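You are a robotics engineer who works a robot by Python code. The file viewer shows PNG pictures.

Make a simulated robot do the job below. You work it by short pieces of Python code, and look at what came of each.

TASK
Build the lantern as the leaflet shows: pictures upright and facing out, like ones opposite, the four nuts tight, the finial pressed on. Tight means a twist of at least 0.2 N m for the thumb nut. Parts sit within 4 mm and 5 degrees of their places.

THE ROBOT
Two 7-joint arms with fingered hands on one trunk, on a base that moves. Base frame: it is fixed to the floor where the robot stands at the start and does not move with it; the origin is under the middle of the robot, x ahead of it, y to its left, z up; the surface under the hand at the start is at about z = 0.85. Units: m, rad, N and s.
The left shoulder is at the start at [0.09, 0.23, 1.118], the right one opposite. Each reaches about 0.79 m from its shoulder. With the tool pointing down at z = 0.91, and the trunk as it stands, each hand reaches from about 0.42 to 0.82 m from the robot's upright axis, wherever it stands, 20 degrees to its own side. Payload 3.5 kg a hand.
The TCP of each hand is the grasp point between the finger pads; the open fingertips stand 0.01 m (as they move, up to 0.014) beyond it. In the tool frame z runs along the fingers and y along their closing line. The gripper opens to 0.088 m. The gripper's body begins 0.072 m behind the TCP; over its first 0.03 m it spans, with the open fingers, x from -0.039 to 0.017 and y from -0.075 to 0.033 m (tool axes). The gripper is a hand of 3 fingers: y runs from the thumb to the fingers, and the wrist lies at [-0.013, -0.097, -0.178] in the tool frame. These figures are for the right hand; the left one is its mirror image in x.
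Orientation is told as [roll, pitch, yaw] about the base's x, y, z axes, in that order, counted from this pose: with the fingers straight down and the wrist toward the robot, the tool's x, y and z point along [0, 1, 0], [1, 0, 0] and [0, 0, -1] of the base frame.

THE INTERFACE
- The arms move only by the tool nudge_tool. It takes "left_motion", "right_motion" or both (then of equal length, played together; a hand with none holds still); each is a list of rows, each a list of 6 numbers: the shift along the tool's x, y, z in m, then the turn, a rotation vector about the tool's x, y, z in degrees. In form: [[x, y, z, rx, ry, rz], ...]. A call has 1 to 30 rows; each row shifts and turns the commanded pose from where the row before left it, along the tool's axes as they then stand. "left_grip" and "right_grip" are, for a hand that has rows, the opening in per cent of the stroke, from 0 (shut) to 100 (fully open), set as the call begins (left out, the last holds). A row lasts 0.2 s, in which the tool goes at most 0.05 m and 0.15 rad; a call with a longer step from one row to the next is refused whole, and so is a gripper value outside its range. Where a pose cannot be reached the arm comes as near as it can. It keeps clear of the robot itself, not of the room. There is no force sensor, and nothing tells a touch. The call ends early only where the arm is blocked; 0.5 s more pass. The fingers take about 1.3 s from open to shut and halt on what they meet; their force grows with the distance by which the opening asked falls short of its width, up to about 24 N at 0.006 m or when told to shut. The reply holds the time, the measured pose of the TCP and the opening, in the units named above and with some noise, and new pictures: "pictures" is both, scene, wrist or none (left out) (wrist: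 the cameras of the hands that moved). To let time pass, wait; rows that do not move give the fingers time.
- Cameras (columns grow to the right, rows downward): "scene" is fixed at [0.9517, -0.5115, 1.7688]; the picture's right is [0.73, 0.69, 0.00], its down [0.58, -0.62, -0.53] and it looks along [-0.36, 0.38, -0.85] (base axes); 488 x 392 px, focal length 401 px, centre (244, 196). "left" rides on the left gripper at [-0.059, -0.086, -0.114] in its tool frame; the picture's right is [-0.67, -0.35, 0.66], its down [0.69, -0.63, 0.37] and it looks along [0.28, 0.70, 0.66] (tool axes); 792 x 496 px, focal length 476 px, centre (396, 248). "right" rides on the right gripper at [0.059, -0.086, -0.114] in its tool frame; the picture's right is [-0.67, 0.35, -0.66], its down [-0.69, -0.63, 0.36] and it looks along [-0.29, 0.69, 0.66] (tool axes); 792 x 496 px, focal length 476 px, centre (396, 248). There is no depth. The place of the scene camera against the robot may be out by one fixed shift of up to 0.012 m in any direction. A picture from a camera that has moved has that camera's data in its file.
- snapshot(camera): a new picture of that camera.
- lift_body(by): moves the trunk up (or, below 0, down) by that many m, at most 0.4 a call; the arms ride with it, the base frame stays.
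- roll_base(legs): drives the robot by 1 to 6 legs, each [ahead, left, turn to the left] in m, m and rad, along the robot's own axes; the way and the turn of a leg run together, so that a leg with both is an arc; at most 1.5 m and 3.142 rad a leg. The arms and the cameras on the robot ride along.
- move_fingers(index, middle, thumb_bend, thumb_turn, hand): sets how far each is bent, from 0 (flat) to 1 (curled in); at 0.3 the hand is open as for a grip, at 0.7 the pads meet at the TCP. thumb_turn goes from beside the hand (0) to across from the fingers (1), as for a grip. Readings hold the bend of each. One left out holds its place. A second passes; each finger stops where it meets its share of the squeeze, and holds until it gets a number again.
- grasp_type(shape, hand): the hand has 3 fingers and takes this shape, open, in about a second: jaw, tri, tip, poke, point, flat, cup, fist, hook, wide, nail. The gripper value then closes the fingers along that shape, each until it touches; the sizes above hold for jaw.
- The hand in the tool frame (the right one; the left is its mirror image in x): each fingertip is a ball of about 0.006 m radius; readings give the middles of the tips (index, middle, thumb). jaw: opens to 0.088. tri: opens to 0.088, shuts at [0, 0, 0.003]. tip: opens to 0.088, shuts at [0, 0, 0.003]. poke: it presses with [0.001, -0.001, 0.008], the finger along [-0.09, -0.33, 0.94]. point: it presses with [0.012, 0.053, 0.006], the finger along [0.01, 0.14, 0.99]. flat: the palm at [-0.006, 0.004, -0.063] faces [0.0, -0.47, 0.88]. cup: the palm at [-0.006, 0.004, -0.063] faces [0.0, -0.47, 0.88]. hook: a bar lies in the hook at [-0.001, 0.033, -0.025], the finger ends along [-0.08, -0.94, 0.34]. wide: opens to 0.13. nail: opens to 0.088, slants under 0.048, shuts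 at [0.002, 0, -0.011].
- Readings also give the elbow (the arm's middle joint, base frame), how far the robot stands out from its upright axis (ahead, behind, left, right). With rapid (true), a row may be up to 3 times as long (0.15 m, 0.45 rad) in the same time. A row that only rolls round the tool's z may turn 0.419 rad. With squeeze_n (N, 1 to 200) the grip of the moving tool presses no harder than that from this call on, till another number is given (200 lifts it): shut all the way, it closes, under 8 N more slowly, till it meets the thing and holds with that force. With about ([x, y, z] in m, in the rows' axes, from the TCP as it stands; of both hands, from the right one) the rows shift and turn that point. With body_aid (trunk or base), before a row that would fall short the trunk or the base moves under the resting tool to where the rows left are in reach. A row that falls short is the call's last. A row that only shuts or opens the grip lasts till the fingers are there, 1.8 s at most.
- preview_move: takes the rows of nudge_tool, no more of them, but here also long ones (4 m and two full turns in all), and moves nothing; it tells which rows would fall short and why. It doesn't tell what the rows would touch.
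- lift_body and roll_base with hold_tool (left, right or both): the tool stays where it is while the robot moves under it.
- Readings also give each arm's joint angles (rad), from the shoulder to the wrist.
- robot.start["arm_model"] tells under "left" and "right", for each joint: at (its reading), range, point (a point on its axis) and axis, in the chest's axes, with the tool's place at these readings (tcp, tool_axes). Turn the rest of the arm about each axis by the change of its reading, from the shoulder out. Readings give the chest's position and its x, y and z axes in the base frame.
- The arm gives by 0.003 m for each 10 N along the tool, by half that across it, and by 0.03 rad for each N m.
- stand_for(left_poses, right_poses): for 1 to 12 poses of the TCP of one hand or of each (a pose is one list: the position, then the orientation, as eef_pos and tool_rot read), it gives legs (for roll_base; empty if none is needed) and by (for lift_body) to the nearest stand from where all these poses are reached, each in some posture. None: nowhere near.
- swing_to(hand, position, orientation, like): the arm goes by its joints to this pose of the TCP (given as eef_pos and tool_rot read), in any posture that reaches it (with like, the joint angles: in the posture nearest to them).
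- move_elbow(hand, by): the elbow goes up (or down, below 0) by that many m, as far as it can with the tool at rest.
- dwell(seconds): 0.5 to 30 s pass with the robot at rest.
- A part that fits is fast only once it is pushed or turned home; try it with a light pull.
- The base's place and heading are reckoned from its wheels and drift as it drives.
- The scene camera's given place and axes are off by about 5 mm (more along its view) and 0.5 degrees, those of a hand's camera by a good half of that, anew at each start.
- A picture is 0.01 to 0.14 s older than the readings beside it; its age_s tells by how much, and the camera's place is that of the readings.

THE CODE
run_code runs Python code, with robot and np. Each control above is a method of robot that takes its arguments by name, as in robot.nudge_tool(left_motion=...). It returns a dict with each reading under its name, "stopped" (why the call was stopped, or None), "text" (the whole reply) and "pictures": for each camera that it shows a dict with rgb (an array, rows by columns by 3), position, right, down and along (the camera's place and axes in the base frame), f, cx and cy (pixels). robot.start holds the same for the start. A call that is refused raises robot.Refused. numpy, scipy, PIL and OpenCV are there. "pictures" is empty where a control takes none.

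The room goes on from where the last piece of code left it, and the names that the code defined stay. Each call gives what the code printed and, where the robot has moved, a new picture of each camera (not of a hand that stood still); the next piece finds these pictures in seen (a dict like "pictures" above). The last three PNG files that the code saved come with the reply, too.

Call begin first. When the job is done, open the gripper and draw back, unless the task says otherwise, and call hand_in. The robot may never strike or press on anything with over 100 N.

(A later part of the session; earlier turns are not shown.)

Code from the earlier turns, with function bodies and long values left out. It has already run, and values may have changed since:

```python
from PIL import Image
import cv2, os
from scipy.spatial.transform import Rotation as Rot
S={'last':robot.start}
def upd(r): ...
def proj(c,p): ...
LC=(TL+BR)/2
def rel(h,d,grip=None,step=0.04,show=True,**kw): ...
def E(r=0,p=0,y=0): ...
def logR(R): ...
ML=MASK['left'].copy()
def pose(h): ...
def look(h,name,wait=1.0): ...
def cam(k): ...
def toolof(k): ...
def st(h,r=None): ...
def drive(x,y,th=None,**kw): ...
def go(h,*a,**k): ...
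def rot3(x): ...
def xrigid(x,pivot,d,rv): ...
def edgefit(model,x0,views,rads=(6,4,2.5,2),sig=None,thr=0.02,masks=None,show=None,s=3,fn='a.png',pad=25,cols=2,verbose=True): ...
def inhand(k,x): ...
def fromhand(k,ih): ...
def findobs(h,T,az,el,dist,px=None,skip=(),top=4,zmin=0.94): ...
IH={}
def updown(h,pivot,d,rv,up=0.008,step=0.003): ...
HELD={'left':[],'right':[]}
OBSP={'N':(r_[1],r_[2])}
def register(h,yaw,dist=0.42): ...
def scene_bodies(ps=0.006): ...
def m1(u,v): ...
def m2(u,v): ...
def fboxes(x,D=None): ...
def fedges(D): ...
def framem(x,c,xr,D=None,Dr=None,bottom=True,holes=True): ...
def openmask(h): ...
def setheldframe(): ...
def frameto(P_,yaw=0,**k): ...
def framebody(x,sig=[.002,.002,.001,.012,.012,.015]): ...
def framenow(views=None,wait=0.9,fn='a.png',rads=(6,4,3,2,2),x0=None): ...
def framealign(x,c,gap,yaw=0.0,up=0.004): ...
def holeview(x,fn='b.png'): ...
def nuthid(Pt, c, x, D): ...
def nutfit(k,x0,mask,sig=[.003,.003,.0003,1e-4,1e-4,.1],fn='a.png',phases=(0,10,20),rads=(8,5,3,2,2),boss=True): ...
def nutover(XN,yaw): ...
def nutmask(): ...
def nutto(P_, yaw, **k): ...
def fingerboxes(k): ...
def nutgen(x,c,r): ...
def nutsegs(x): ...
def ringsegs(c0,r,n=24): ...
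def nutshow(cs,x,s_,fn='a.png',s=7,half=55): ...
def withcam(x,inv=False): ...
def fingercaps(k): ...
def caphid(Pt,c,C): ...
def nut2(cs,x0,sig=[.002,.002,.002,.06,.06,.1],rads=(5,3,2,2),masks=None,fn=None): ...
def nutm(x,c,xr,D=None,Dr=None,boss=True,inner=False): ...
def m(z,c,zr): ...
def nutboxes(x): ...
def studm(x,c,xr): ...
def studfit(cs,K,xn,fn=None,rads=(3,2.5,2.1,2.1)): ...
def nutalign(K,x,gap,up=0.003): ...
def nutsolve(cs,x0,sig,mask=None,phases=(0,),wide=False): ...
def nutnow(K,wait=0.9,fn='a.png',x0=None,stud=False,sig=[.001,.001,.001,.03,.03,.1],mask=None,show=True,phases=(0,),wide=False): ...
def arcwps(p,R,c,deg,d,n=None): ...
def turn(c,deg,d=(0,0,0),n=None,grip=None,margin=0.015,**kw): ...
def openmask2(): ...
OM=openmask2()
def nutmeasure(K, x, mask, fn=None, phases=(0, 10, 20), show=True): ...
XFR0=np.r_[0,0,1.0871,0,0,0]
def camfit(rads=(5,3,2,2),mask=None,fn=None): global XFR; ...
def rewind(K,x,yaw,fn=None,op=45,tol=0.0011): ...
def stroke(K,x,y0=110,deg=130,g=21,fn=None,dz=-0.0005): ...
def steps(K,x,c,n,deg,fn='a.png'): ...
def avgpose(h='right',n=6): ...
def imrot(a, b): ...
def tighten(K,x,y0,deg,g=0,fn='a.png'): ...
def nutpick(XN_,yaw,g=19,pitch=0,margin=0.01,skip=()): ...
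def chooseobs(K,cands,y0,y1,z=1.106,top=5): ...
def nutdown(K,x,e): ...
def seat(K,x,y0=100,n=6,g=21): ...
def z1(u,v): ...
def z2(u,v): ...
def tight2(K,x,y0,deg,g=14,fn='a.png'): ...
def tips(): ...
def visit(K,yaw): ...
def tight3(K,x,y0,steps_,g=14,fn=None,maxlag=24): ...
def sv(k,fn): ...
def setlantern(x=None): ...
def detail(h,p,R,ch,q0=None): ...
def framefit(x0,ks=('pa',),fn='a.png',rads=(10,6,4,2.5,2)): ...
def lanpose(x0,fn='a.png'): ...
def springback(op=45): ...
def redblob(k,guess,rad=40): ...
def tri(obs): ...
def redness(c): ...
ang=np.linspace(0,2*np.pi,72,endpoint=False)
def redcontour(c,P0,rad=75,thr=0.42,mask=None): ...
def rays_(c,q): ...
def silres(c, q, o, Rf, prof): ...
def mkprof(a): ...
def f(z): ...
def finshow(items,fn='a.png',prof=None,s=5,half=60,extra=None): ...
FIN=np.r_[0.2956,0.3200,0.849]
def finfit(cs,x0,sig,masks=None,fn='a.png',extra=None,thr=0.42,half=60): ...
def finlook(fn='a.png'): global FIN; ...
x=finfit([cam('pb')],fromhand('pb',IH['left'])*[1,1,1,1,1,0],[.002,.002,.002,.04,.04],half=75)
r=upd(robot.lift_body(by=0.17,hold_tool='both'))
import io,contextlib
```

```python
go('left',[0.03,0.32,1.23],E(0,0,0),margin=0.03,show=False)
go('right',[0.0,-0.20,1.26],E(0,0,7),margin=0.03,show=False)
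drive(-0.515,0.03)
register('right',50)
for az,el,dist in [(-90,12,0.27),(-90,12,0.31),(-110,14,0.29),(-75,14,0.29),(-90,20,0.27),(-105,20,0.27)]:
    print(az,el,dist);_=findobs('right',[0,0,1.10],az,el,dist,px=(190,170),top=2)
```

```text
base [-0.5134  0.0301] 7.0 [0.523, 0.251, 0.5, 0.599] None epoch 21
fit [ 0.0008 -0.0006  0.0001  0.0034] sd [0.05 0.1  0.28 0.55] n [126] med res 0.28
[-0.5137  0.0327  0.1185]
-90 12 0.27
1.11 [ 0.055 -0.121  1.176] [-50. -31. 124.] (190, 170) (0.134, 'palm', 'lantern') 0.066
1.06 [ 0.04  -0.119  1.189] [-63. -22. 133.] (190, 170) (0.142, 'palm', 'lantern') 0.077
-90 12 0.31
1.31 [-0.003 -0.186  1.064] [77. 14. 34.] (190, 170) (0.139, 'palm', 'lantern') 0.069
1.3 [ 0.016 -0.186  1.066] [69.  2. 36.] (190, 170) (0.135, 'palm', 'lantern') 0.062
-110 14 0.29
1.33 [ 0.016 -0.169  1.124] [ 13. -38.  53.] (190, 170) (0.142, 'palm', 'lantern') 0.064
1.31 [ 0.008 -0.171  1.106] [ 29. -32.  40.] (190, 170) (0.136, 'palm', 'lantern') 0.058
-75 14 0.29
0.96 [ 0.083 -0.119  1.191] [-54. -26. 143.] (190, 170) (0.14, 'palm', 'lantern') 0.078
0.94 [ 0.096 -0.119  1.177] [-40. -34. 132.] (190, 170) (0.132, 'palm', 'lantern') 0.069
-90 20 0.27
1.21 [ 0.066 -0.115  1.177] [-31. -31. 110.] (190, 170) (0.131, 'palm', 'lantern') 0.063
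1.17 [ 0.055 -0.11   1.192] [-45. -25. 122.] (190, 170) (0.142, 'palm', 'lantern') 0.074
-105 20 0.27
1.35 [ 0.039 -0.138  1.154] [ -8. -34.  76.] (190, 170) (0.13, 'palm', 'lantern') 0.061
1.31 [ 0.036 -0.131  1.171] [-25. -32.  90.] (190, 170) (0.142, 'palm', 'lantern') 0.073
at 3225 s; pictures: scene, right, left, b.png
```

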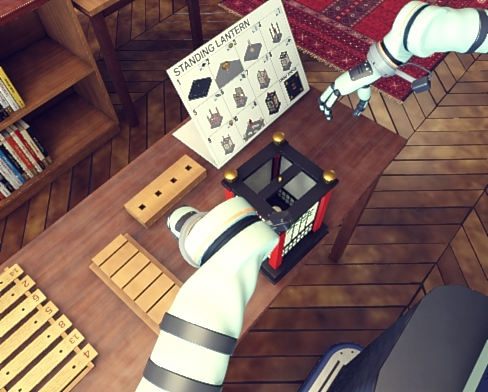

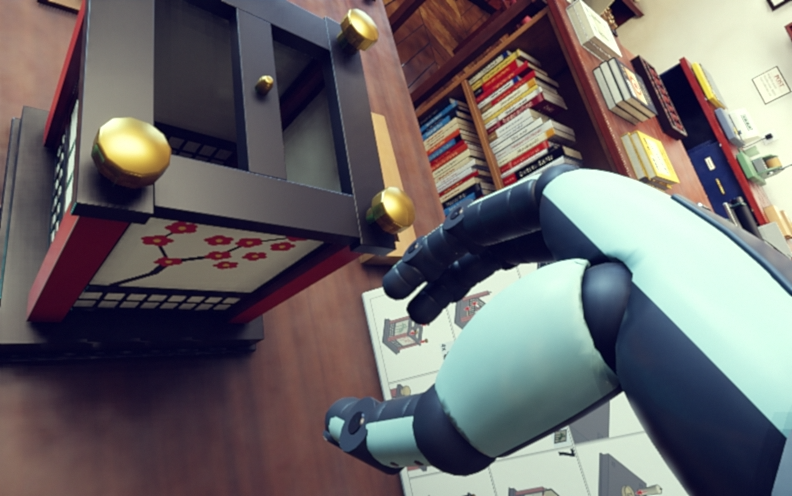

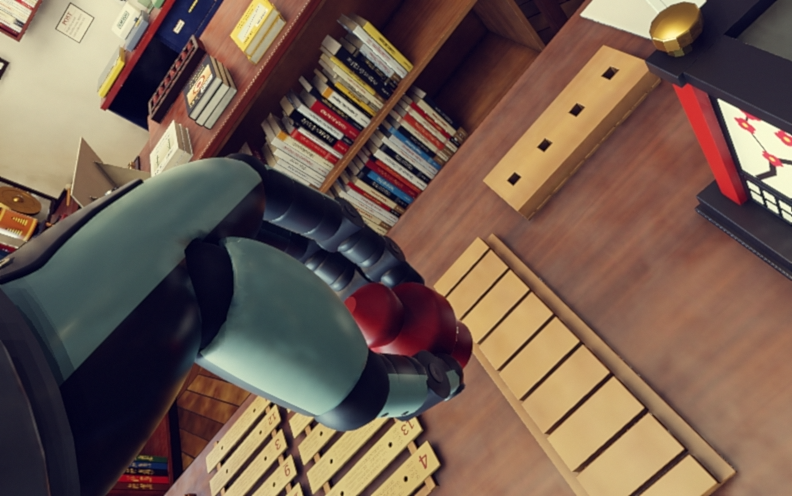

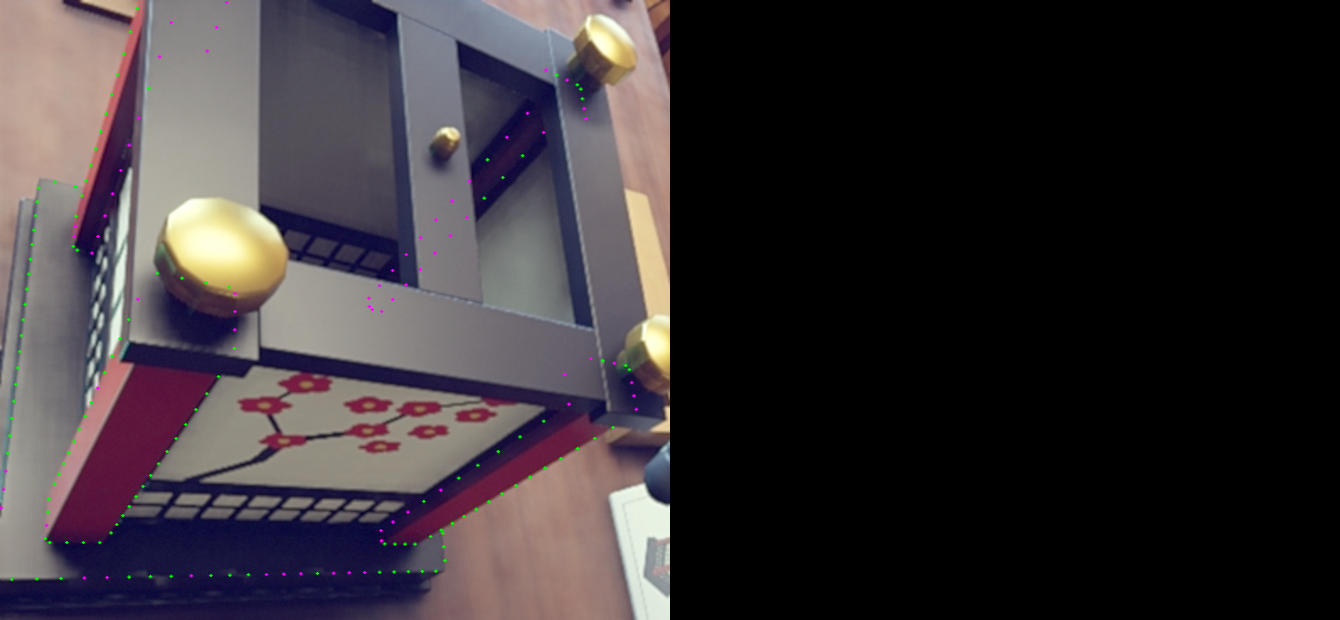

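```python
with contextlib.redirect_stdout(io.StringIO()): rs=findobs('right',[0,0,1.10],-110,14,0.29,px=(190,170))
_,pr,Rr=rs[0][:3];OBSP['pin']=(pr,Rr)
go('right',pr+[0,-0.02,0.04],Rr,margin=0.03,show=False);go('right',pr,Rr,margin=0.03)
def finto(P_,yaw,**k):
    o,Ri=IH['left'];R=E(0,0,yaw);Q=Rot.align_vectors([[0,0,1]],[R@Ri[:,2]])[0].as_matrix();Rt=Q@R
    return go('left',np.array(P_)-Rt@o,Rt,**k)
finto([0,0.04,1.17],-30,margin=0.02);finto([-0.001,0,1.125],-30,margin=0.015,step=0.015)
look('right','pa',0.6);look('left','pb',0)
ims=[]
for k in ('pa','pb'):
    c=cam(k);u=proj(c,[0,0,1.125]).astype(int);ims.append(cv2.resize(np.asarray(c['rgb'],np.uint8)[max(0,u[1]-90):max(0,u[1]-90)+180,u[0]-90:u[0]+90],(810,810),interpolation=cv2.INTER_CUBIC))
Image.fromarray((255*(np.hstack(ims)/255.)**0.7).astype(np.uint8)).save('a.png')
```

```text
right t 3228.7 p [ 0.0159 -0.1673  1.1241] rpy [ 13.  -37.5  53.2] w 0.0395 q [ 0.41  1.14 -0.33  1.66  2.49 -0.86 -0.71] stop None
   err mm [0.3 1.4 0.4] deg [-0.1  0.   0.3] clear (0.142, 'palm', 'lantern')
left t 3232.4 p [0.0026 0.0353 1.1951] rpy [ -0.2  -0.2 -30.1] w 0.0215 q [ 1.47  0.48 -0.97  1.53  1.57 -1.58  1.12] stop None
   err mm [ 3.3 -3.5  1.8] deg [ 0.1  0.  -0.1] clear (0.077, 'held', 'lantern')
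left t 3234.3 p [-0.0036 -0.0001  1.1461] rpy [ -0.2  -0.2 -30.1] w 0.0215 q [ 1.42  0.38 -1.03  1.49  1.43 -1.52  1.16] stop None
   err mm [-1.9  1.  -2.2] deg [ 0.1  0.  -0.1] clear (0.022, 'held', 'lantern')
at 3235 s; pictures: scene, right, left, a.png
```

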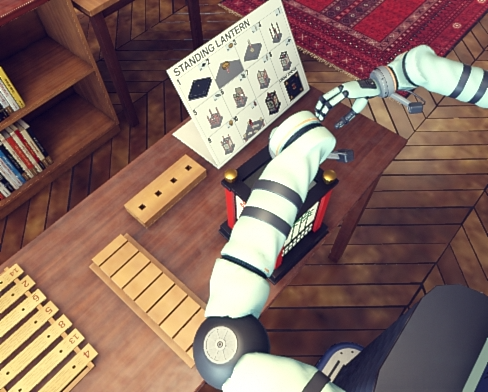

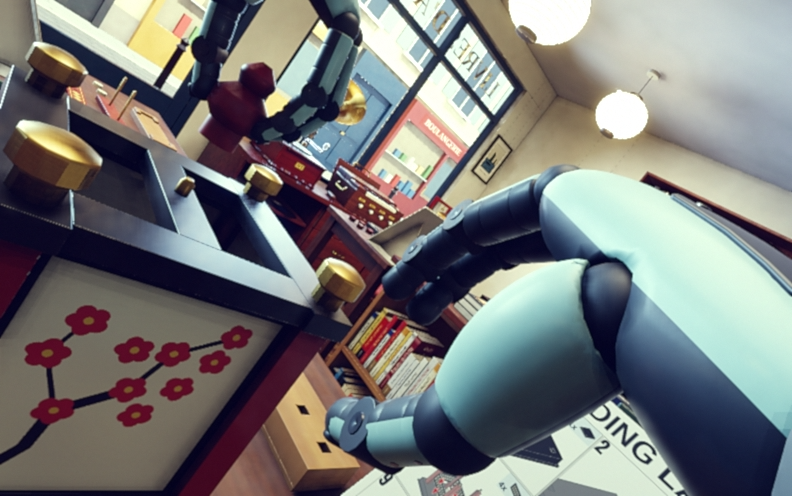

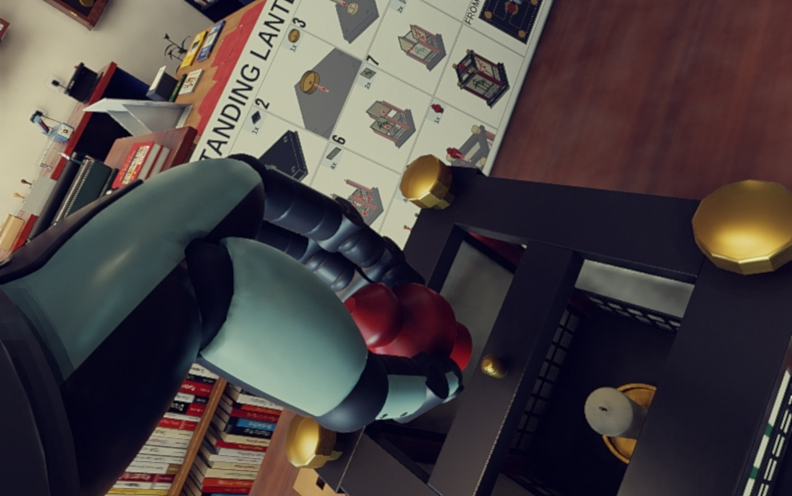

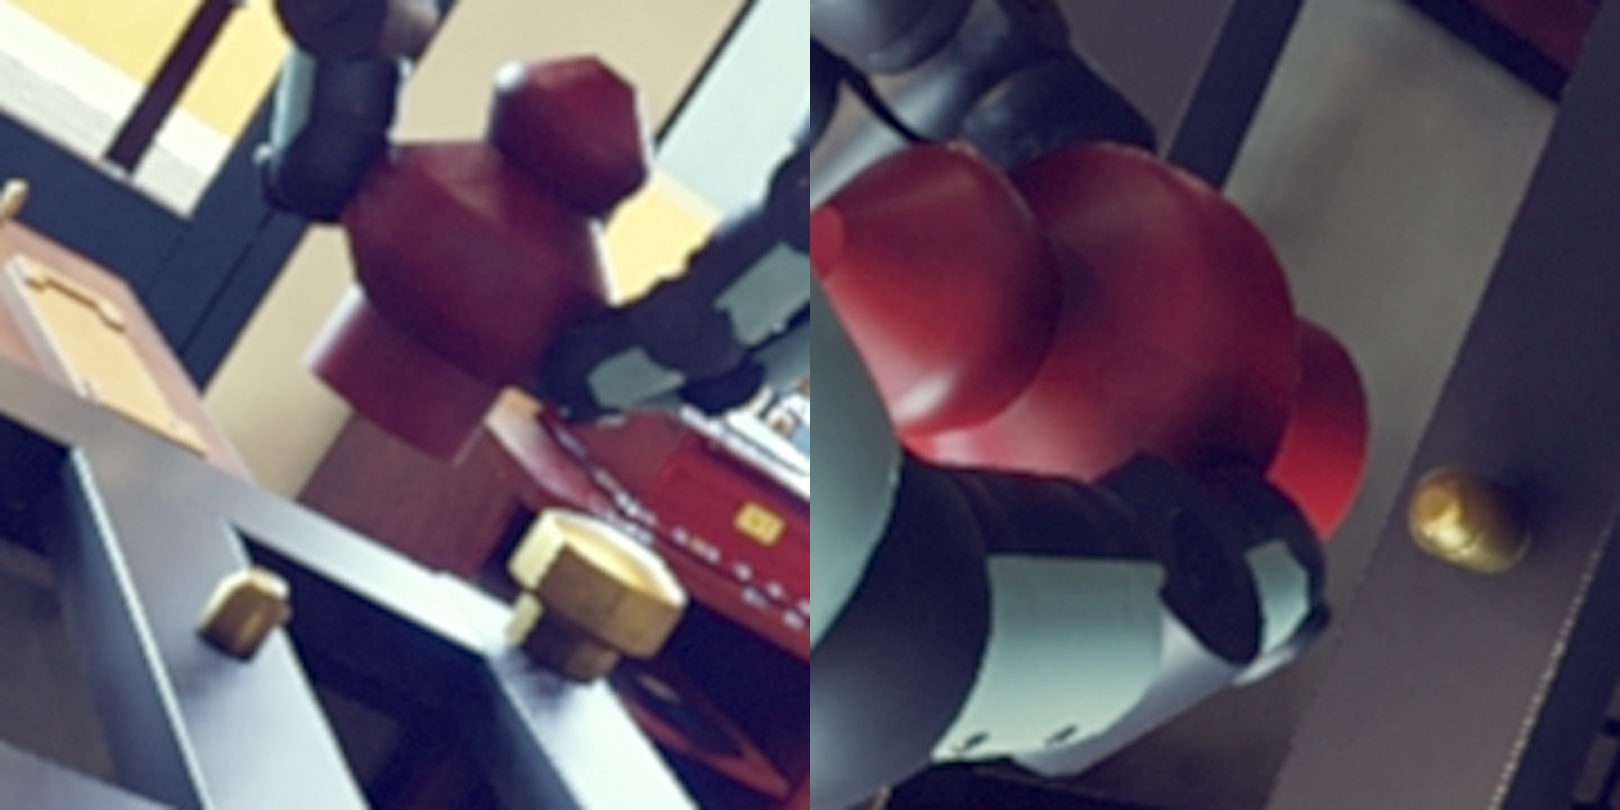

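```python
def lathem(x,c,xr,prof,profr=None,occ=None,nring=40,dl=0.002):
    profr=prof if profr is None else profr;R=rot3(np.r_[x[3:5],0]);Rr=rot3(np.r_[xr[3:5],0]);v=Rr.T@(c['position']-xr[:3]);pc=np.arctan2(v[1],v[0]);rho=np.hypot(v[0],v[1]);I=[];T=[]
    for i in range(len(profr)):
        for a in pc+np.linspace(0,2*np.pi,nring,endpoint=False): I.append((i,0.,a));T.append([-np.sin(a),np.cos(a),0])
        if i+1<len(profr):
            (r0,z0),(r1,z1)=profr[i],profr[i+1];dz,dr=z1-z0,r1-r0
            if dz<1e-5: continue
            k=(r0*dz+dr*(v[2]-z0))/(rho*dz)
            if abs(k)<1:
                for a in (pc+np.arccos(k),pc-np.arccos(k)):
                    for t in np.linspace(0.15,0.85,max(2,int(np.hypot(dz,dr)/dl))): I.append((i,t,a));T.append([dr*np.cos(a),dr*np.sin(a),dz])
    I=np.array(I);T=np.array(T);T/=np.linalg.norm(T,axis=1)[:,None];i0=I[:,0].astype(int);i1=np.minimum(i0+1,len(profr)-1)
    def pts(pr,o,R_): q=pr[i0]*(1-I[:,1:2])+pr[i1]*I[:,1:2];return o+np.c_[q[:,0]*np.cos(I[:,2]),q[:,0]*np.sin(I[:,2]),q[:,1]]@R_.T
    key=(id(c),xr.tobytes(),profr.tobytes(),occ is None)
    if key not in LC:
        Pr=pts(profr,xr[:3],Rr);ok=silres(c,proj(c,Pr),xr[:3],Rr,profr)>-0.00012
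        if occ is not None: ok&=~occ(Pr,c)
        if len(LC)>50: LC.clear()
        LC[key]=ok
    ok=LC[key];return pts(prof,x[:3],R)[ok],(T@R.T)[ok]
LC={}
MLF=ML.copy();cv2.circle(MLF,(415,325),66,0,-1)
def onframe(k,mask,fn=None):
    c=cam(k);x=edgefit(lambda x,c,xr:framem(x,c,xr,holes=False),np.r_[-0.0015,0,1.0871,0,0,0],[k],rads=(7,4,2.5,2),sig=[.002,.002,.001,.004,.004,.01],masks=[mask],fn=fn,verbose=False)
    R=rot3(x[3:6]);d=dict(c);d.pop('hand',None);d['world']=True;d['position']=R.T@(np.array(c['position'])-x[:3])+XFR0[:3]
    for a in ('right','down','along'): d[a]=R.T@np.array(c[a])
    return d,x,(S['n'][0],round(float(S['res']),2))
ca,xa,na=onframe('pa',OM,'b.png');cb,xb,nb=onframe('pb',MLF,'c.png');print(xa,na,xb,nb)
PIN0=np.array([[3.6,0],[3.6,3],[4.0,6],[2.2,9.5]])/1000
def pinprof(a): return np.array([[a[0],0],[a[0],a[1]],[a[2],a[3]],[a[4],a[5]]])
a0=np.array([3.6,3,4.0,6,2.2,9.5])/1000
z=edgefit(lambda x,c,xr:lathem(np.r_[x[:2],1.0871,0,0],c,np.r_[xr[:2],1.0871,0,0],pinprof(x[2:]),pinprof(xr[2:]),nring=24,dl=0.001),np.r_[0,0,a0],[ca,cb],rads=(4,3,2,1.5),sig=[.001,.001]+[.0007,.001,.0007,.001,.0007,.001],masks=[None,None],s=16,pad=10,fn='a.png')
```

```text
[-0.0033  0.0001  1.0873  0.003  -0.0057 -0.0121] (107, 0.49) [-0.002  -0.0007  1.0847  0.0039 -0.002   0.003 ] (55, 0.42)
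fit [0.0008 0.0009 0.0033 0.0033 0.0035 0.0072 0.0011 0.0109] sd [0.07 0.07 0.06 0.21 0.08 0.18 0.1  0.1 ] n [59, 46] med res 0.25
at 3235 s; pictures: b.png, c.png, a.png
```

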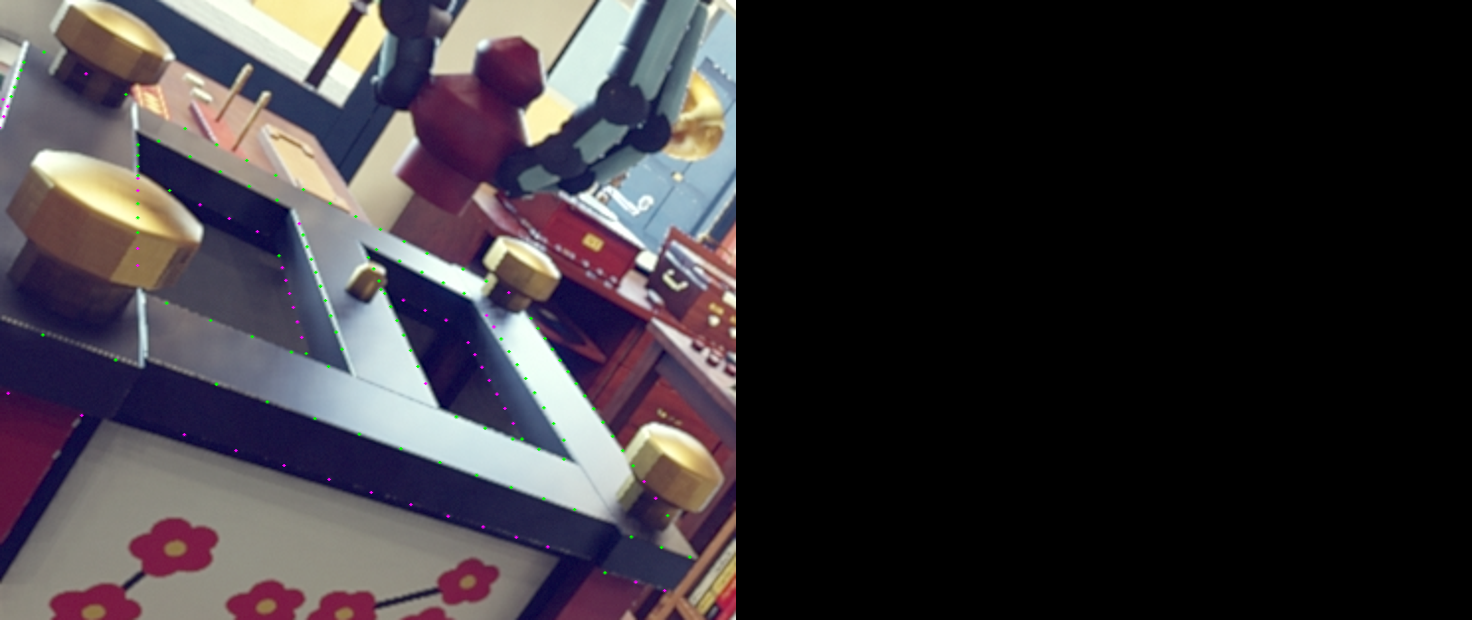

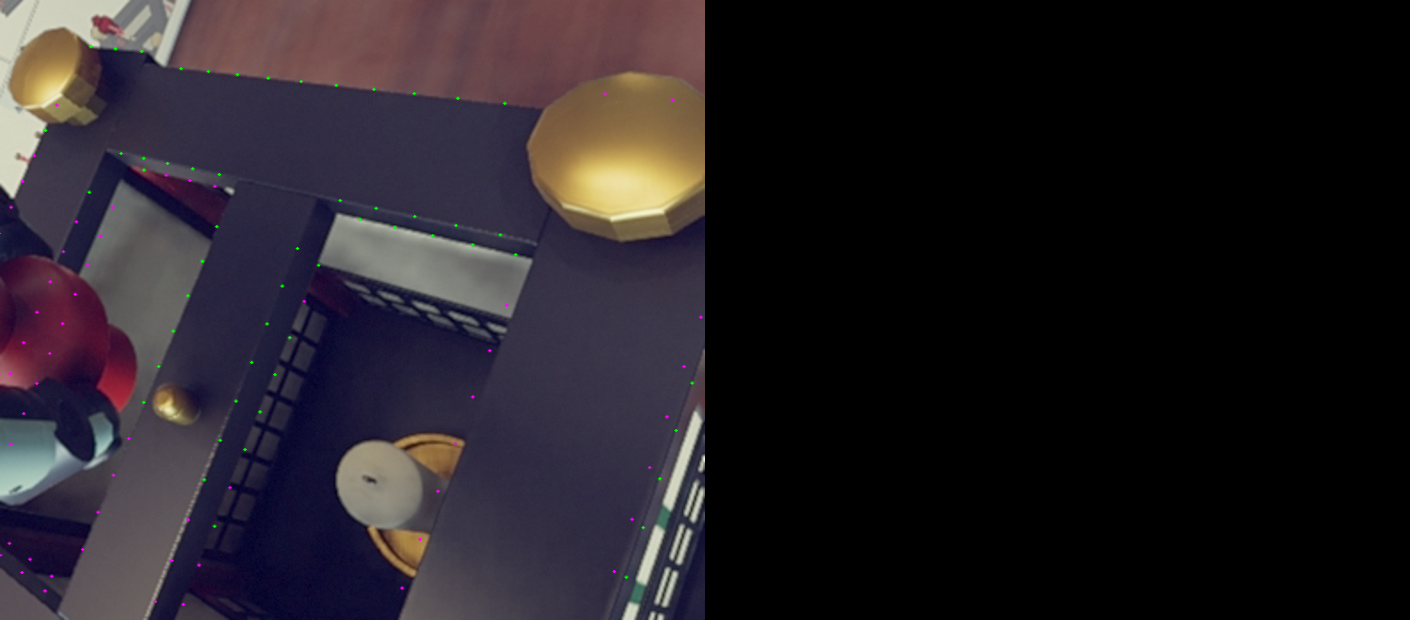

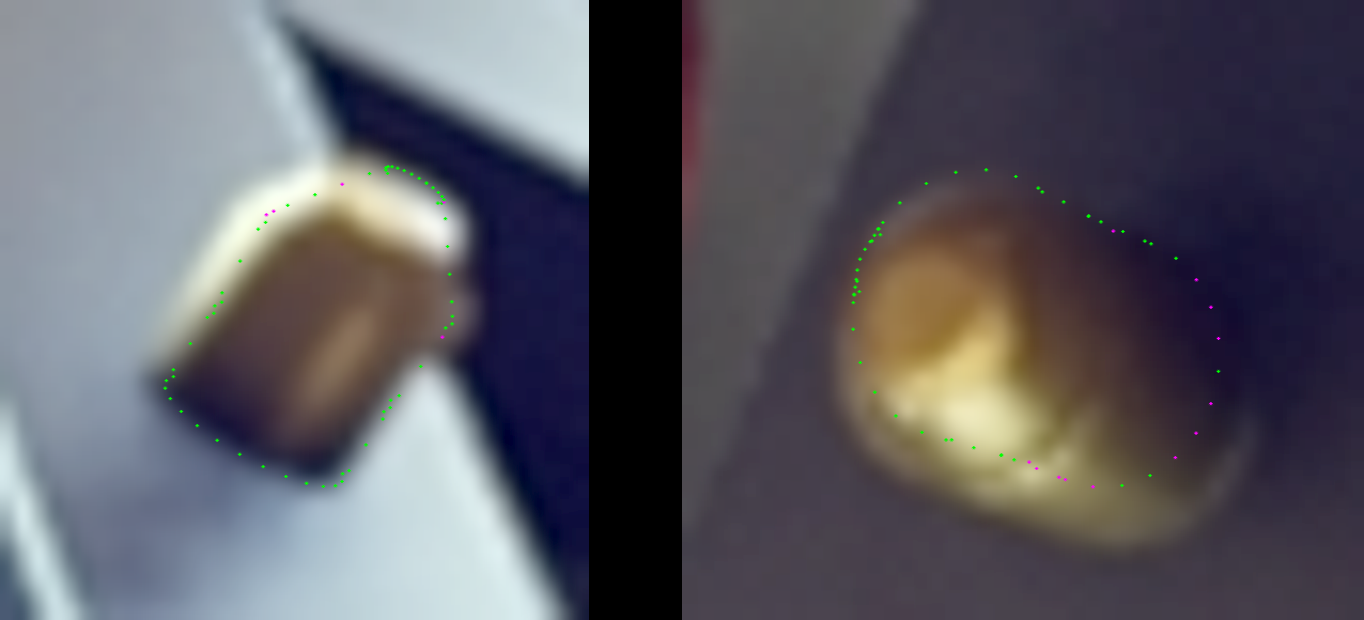

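```python
PINP=np.array([[4.0,0],[4.0,8.0],[2.3,11.0]])/1000;P0=np.array([0,0,1.0871])
def shifted(c,d): c=dict(c);c['position']=np.array(c['position'])+d;return c
def pinshift(c,occ=None):
    best=None
    for d in [(0,0,0)]+[tuple(np.array(c[a])*s_*0.0012) for a in ('right','down') for s_ in (-1,1)]:
        z=edgefit(lambda x,c,xr:lathem(np.r_[x,0,0],c,np.r_[xr,0,0],PINP,nring=24,dl=0.001,occ=occ),P0+d,[c],rads=(3,2,1.5),sig=[.001,.001,.0007],masks=[None],fn=None,verbose=False,thr=0.012);sc=(S['res']+0.2)/max(1,S['n'][0])
        if best is None or sc<best[0]: best=(sc,z,S['n'][0])
    return P0-best[1],best[2]
da,n1_=pinshift(ca);db,n2_=pinshift(cb);print(da*1000,db*1000,n1_,n2_)
cs=[shifted(ca,da),shifted(cb,db)]
def rings(o,prof): return [o+np.c_[r_*np.cos(ang),r_*np.sin(ang),np.full(72,z_)] for r_,z_ in prof]
xf=fromhand('pb',IH['left']);xf[:3]+=cs[1]['position']-cam('pb')['position'];xf[5]=0;print(xf)
finshow([(c,xf[:3],rot3(xf[3:6]),None) for c in cs],extra=rings(P0,PINP),half=100,s=4)
```

```text
[-0.4761 -1.4451  0.2168] [-0.0587 -1.3834  0.1646] 46 52
[-0.0009  0.0009  1.1256  0.0009 -0.0003  0.    ]
at 3235 s; pictures: a.png
```

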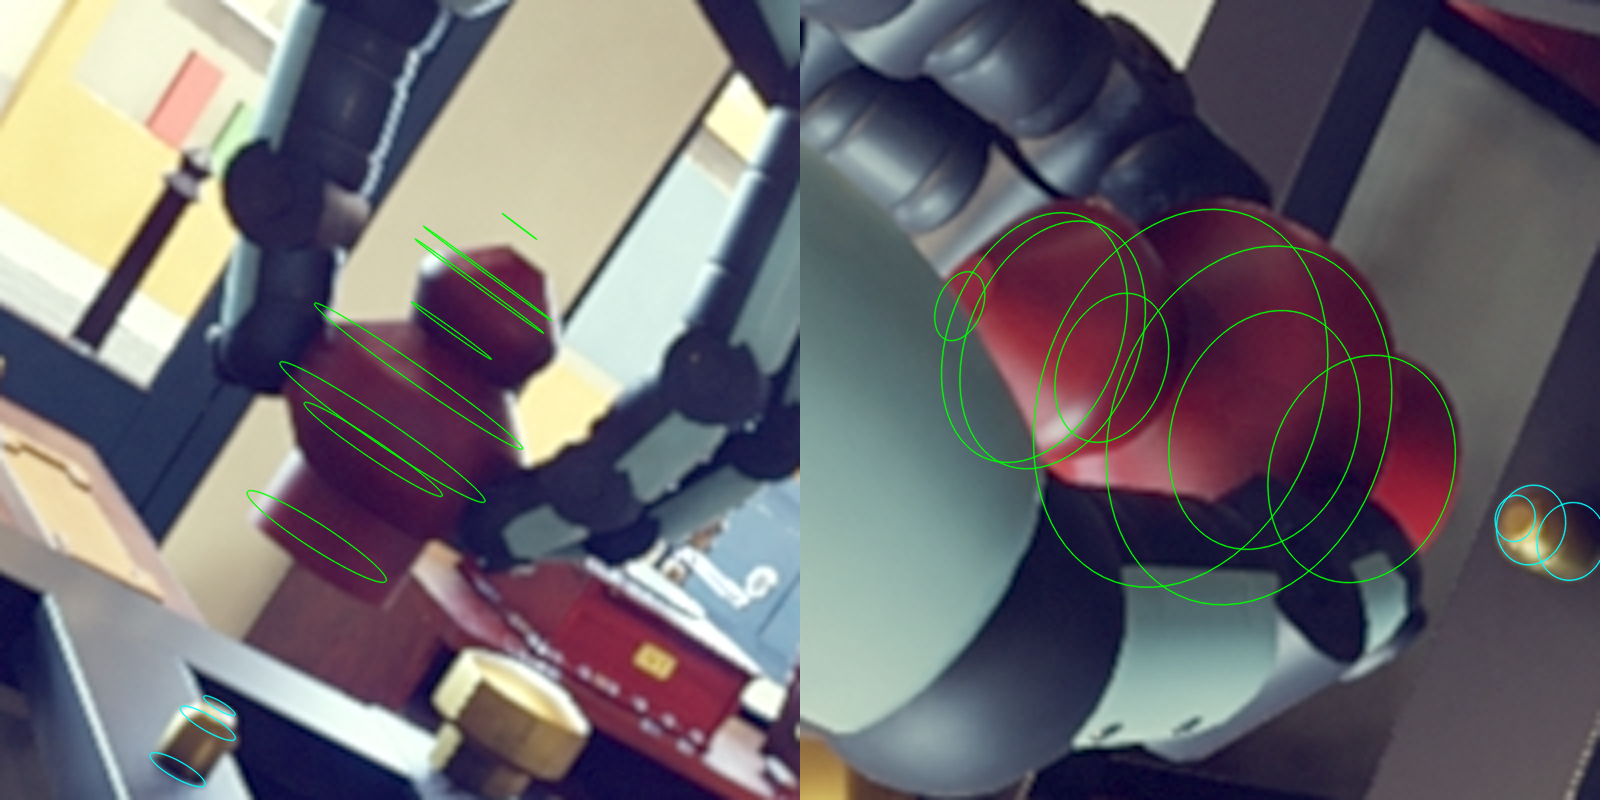

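```python
a0=np.array([10.2,12.5,13.5,13.5,15.6,21,15.6,25.5,6,33.5,9.0,37.5,9.5,43,2.6,50])/1000
def mkprof(a): return np.array([[a[0],0],[a[0],a[1]]]+[[a[i],a[i+1]] for i in range(2,16,2)])
views=[cam('n1'),cam('n2'),cam('n3')]+cs
views=[dict(v,world=True) for v in views]
for i,v in enumerate(views): v.pop('hand',None);v['i']=i
FC=fingercaps('pb');sh=cs[1]['position']-cam('pb')['position'];FC=[(a+sh-[0,0,0.002],b+sh-[0,0,0.002],r_) for a,b,r_ in FC]
MLH=np.ones((496,792),np.uint8)*255;cv2.fillPoly(MLH,[np.array([(0,270),(150,160),(245,145),(345,290),(370,348),(425,350),(440,345),(470,380),(470,410),(420,440),(330,448),(130,496),(0,496)])],0)
def m(x,c,xr):
    def ps(x):
        i=c['i'];return np.r_[x[16+2*i:18+2*i],0.849,0,0] if i<3 else x[22:27]
    return lathem(ps(x),c,ps(xr),mkprof(x[:16]),mkprof(xr[:16]),occ=(lambda P_,c:caphid(P_,c,FC)) if c['i']==3 else None)
x0=np.r_[a0,np.tile(FIN[:2]+[0,0],3)+r.x[14:] if False else np.r_[0.2949,0.3196,0.2964,0.3200,0.2955,0.3204],xf[:3]+[0.0015,0,-0.003],0,0]
z=edgefit(m,x0,views,rads=(5,4,3,2,2),sig=[.0008,.001]*8+[.001]*6+[.002,.002,.002,.03,.03],masks=[None,None,None,None,MLH],s=6,pad=10,fn='a.png',cols=3,thr=0.012)
print((mkprof(z[:16])*1000).round(1),z[22:])
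```

```text
fit [0.0102 0.0113 0.0153 0.0166 0.0157 0.0183 0.0155 0.0269 0.0069 0.0336 0.0099 0.0401 0.0097 0.043  0.0032 0.0495 0.295  0.3197 0.2966 0.3199 0.2951
 0.3202 0.0003 0.0004 1.123  0.0157 0.0371] sd [0.05 0.14 0.07 0.21 0.05 0.26 0.05 0.13 0.17 0.09 0.08 0.1  0.05 0.08 0.1  0.08 0.05 0.06 0.07 0.04 0.09 0.04 0.07 0.08 0.06 2.95 2.75] n [77, 73, 112, 204, 54] med res 0.26
[[10.2  0. ]
 [10.2 11.3]
 [15.3 16.6]
 [15.7 18.3]
 [15.5 26.9]
 [ 6.9 33.6]
 [ 9.9 40.1]
 [ 9.7 43. ]
 [ 3.2 49.5]] [0.0003 0.0004 1.123  0.0157 0.0371]
at 3235 s; pictures: none, as the robot has not moved
```

```python
PROF=mkprof(z[:16]);xf=np.r_[z[22:27],0]
finshow([(c,xf[:3],rot3(xf[3:6]),None) for c in cs],extra=rings(P0,PINP),half=100,s=4,fn='b.png')
```

```text
at 3235 s; pictures: b.png
```

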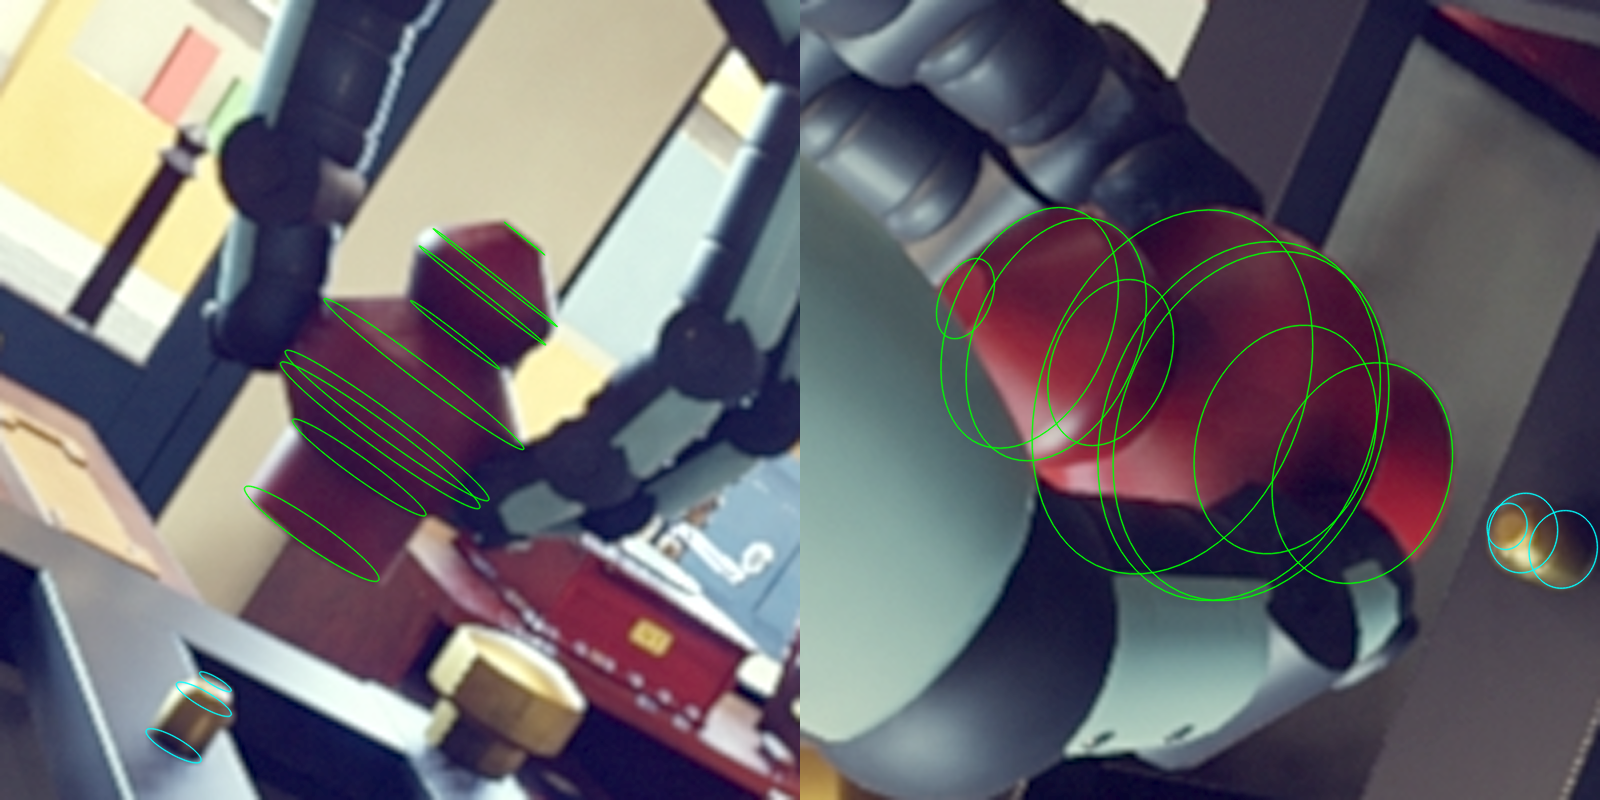

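```python
FS={'xf':xf.copy(),'p':toolof('pb'),'db':db.copy(),'da':da.copy(),'ca':cs[0]}
def finnow(pin=(True,True),fn='a.png',wait=0.8,half=80):
    look('left','pb',wait);look('right','pa',0)
    ca,xa,na=onframe('pa',OM);cb,xb,nb=onframe('pb',MLF)
    p0,R0=FS['p'];p1,R1=toolof('pb');x=FS['xf'].copy();x=xrigid(x,p0,p1-p0,logR(R1@R0.T));x[5]=0
    def occf(P_,c):
        oo,d=np.array(c['position']),None
        return silres(c,proj(c,P_),x[:3],rot3(x[3:6]),PROF)<0.0012
    if pin[0]: FS['da'],_=pinshift(shifted(ca,FS['da']),occf)[0]+FS['da'],0
    if pin[1]: FS['db'],_=pinshift(shifted(cb,FS['db']),occf)[0]+FS['db'],0
    cs=[dict(shifted(ca,FS['da']),i=3),dict(shifted(cb,FS['db']),i=4)]
    sh=x[:3]-(p1+R1@IH['left'][0]);FC=[(a+sh,b+sh,r_) for a,b,r_ in fingercaps('pb')];best=None
    for d in [np.zeros(3)]+list(np.vstack([np.eye(3),-np.eye(3)])*0.0018):
        z=edgefit(lambda x,c,xr:lathem(x,c,xr,PROF,occ=(lambda P_,c:caphid(P_,c,FC)) if c['i']==3 else None),x[:5]+np.r_[d,0,0],cs,rads=(4,3,2,2),sig=[.0015,.0015,.0015,.02,.02],masks=[None,MLH],fn=None,verbose=False,thr=0.012)
        sc=(S['res']+0.2)/(S['n'][0]+2*S['n'][1])
        if best is None or sc<best[0]: best=(sc,z,S['n'],S['res'])
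    x=np.r_[best[1],0];FS.update(xf=x,p=(p1,R1));e=x[:3]-P0
    ih=R1.T@(x[:3]-cs[1]['position']+cam('pb')['position']-p1)
    print('bottom-pin',(e*1000).round(1),'tilt',np.degrees(x[3:5]).round(1),best[2],round(float(best[3]),2),'ih',(ih*1000).round(1),'hand',(p1*1000).round(1),'frames',(xa[:3]*1000).round(1),(xb[:3]*1000).round(1),'db',(FS['db']*1000).round(1),'w',S['last']['left_grip_width'])
    if fn: finshow([(c,x[:3],rot3(x[3:6]),None) for c in cs],extra=rings(P0,PINP),half=half,s=5,fn=fn)
    return x,e
def finalign(x,gap,up=0.002):
    ax=rot3(x[3:6])[:,2];rv=Rot.align_vectors([[0,0,1]],[ax])[0].as_rotvec()
    if np.linalg.norm(rv)<0.012: rv*=0
    p,R=pose('left');return updown('left',p+R@IH['left'][0],P0+[0,0,gap]-x[:3],rv*0.85,up=up)
finalign(xf,0.025);x,e=finnow()
```

```text
bottom-pin [-0.3  1.5 25.1] tilt [0.2 1.3] [171, 40] 0.29 ih [ 1.6  1.3 26.8] hand [  -4.8    1.3 1135.5] frames [  -3.3   -0.2 1087.3] [  -1.3   -0.5 1084.3] db [-0.1 -1.7  0.3] w 0.0215
at 3237 s; pictures: scene, left, a.png
```

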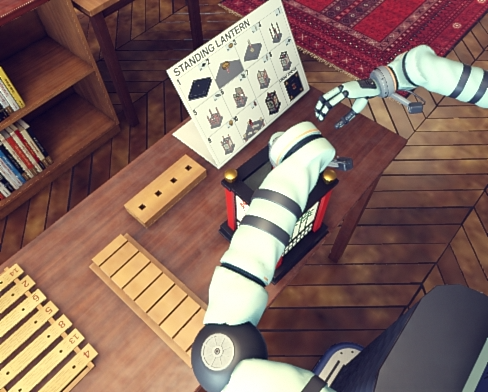

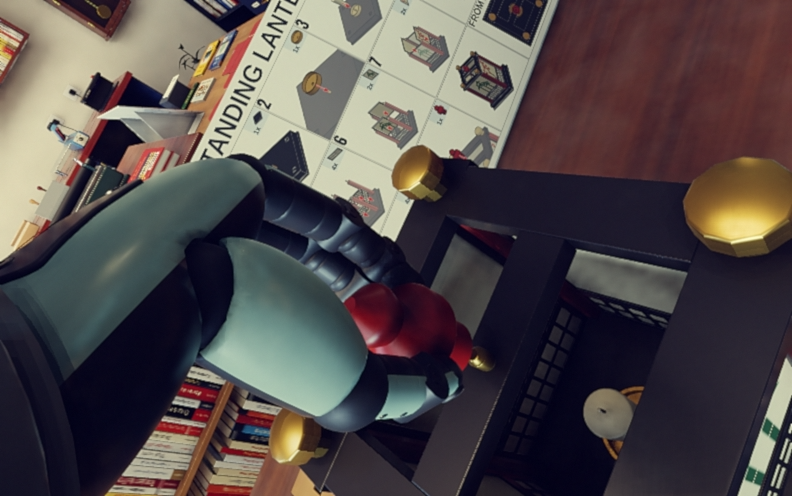

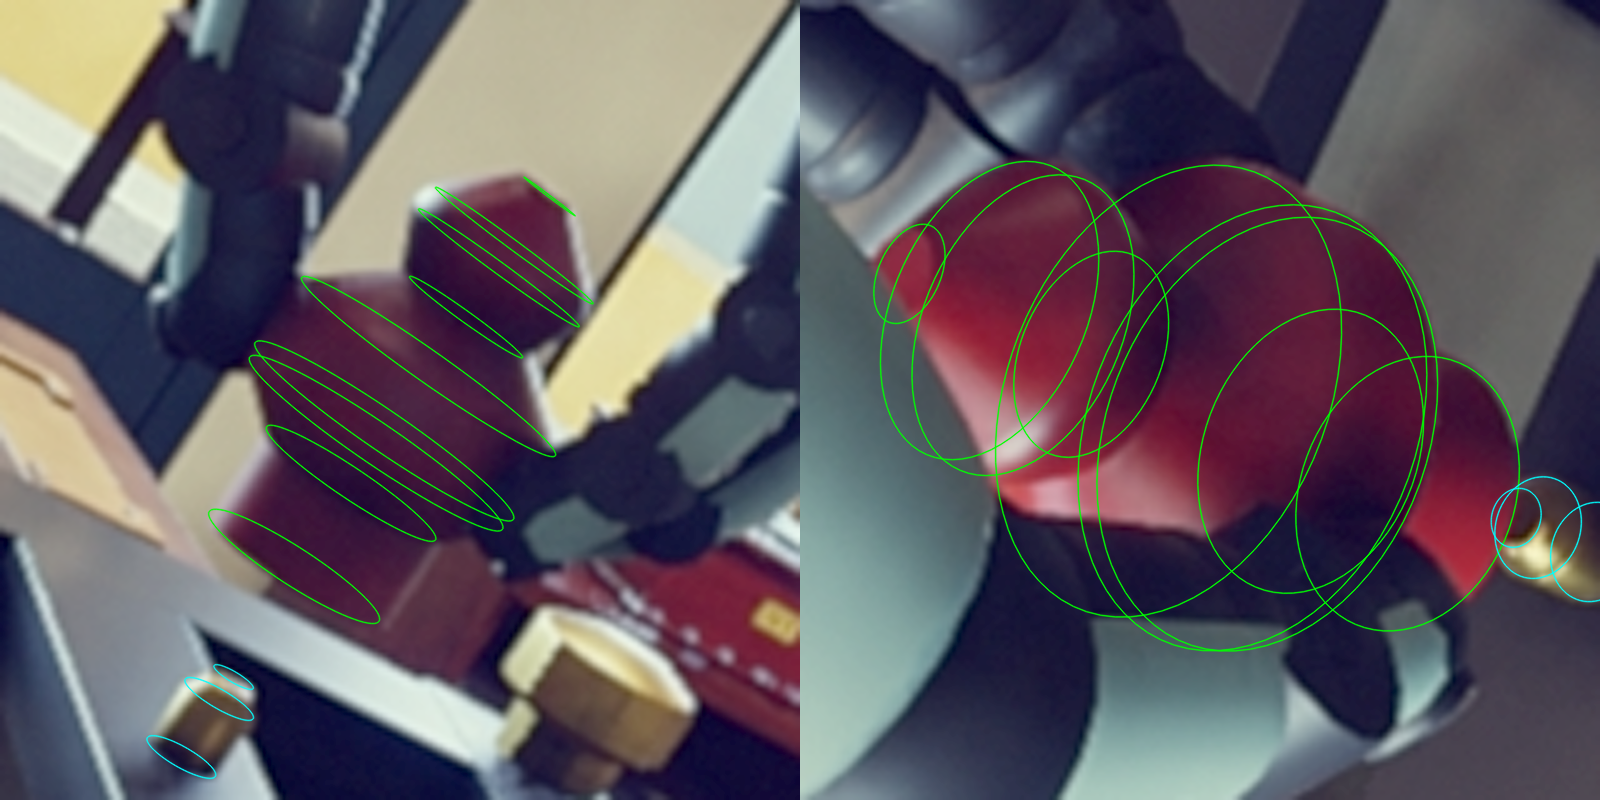

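```python
finalign(x,0.0145,up=0.002);x,e=finnow(pin=(True,False))
```

```text
bottom-pin [ 1.1 -0.2 14.9] tilt [-0.6 -0.4] [134, 53] 0.46 ih [ 1.4  2.4 26.7] hand [  -4.    -0.6 1125.5] frames [  -3.3   -0.4 1087.4] [  -0.8   -1.2 1084.5] db [-0.1 -1.7  0.3] w 0.0215
at 3240 s; pictures: scene, left, a.png
```

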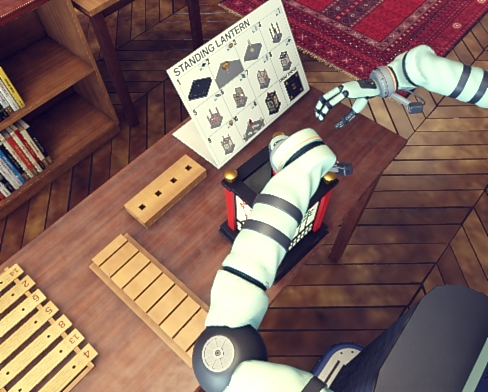

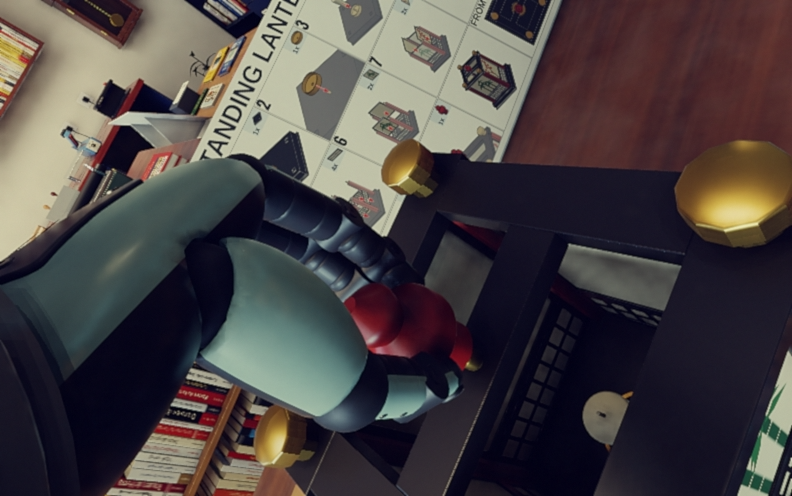

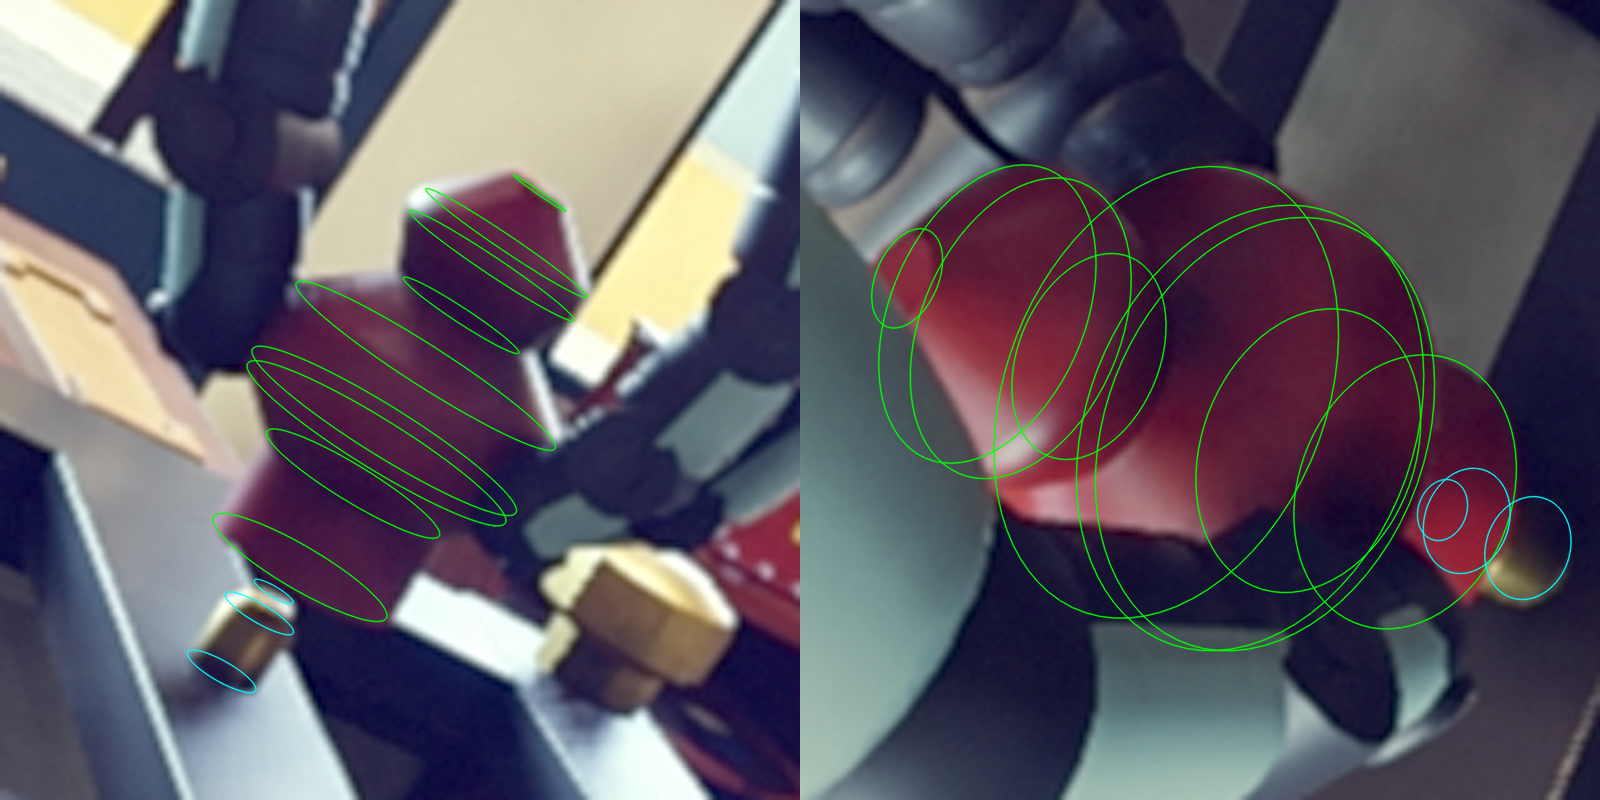

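```python
rel('left',[-e[0]*0.85,-e[1]*0.85,-(e[2]-0.0125)],step=0.001,show=False);x,e=finnow(pin=(False,False))
for i in range(3):
    if np.linalg.norm(e[:2])<0.0008: break
    rel('left',[-e[0]*0.7,-e[1]*0.7,max(0,0.012-e[2])],step=0.001,show=False);x,e=finnow(pin=(False,False))
```

```text
bottom-pin [-0.5  0.4 11.9] tilt [-0.7 -0.1] [120, 53] 0.41 ih [ 1.5  2.4 26.4] hand [  -5.6    0.5 1122.8] frames [  -3.2   -0.7 1087.5] [  -1.1   -0.7 1084.9] db [-0.1 -1.7  0.3] w 0.0215
at 3241 s; pictures: scene, a.png
```

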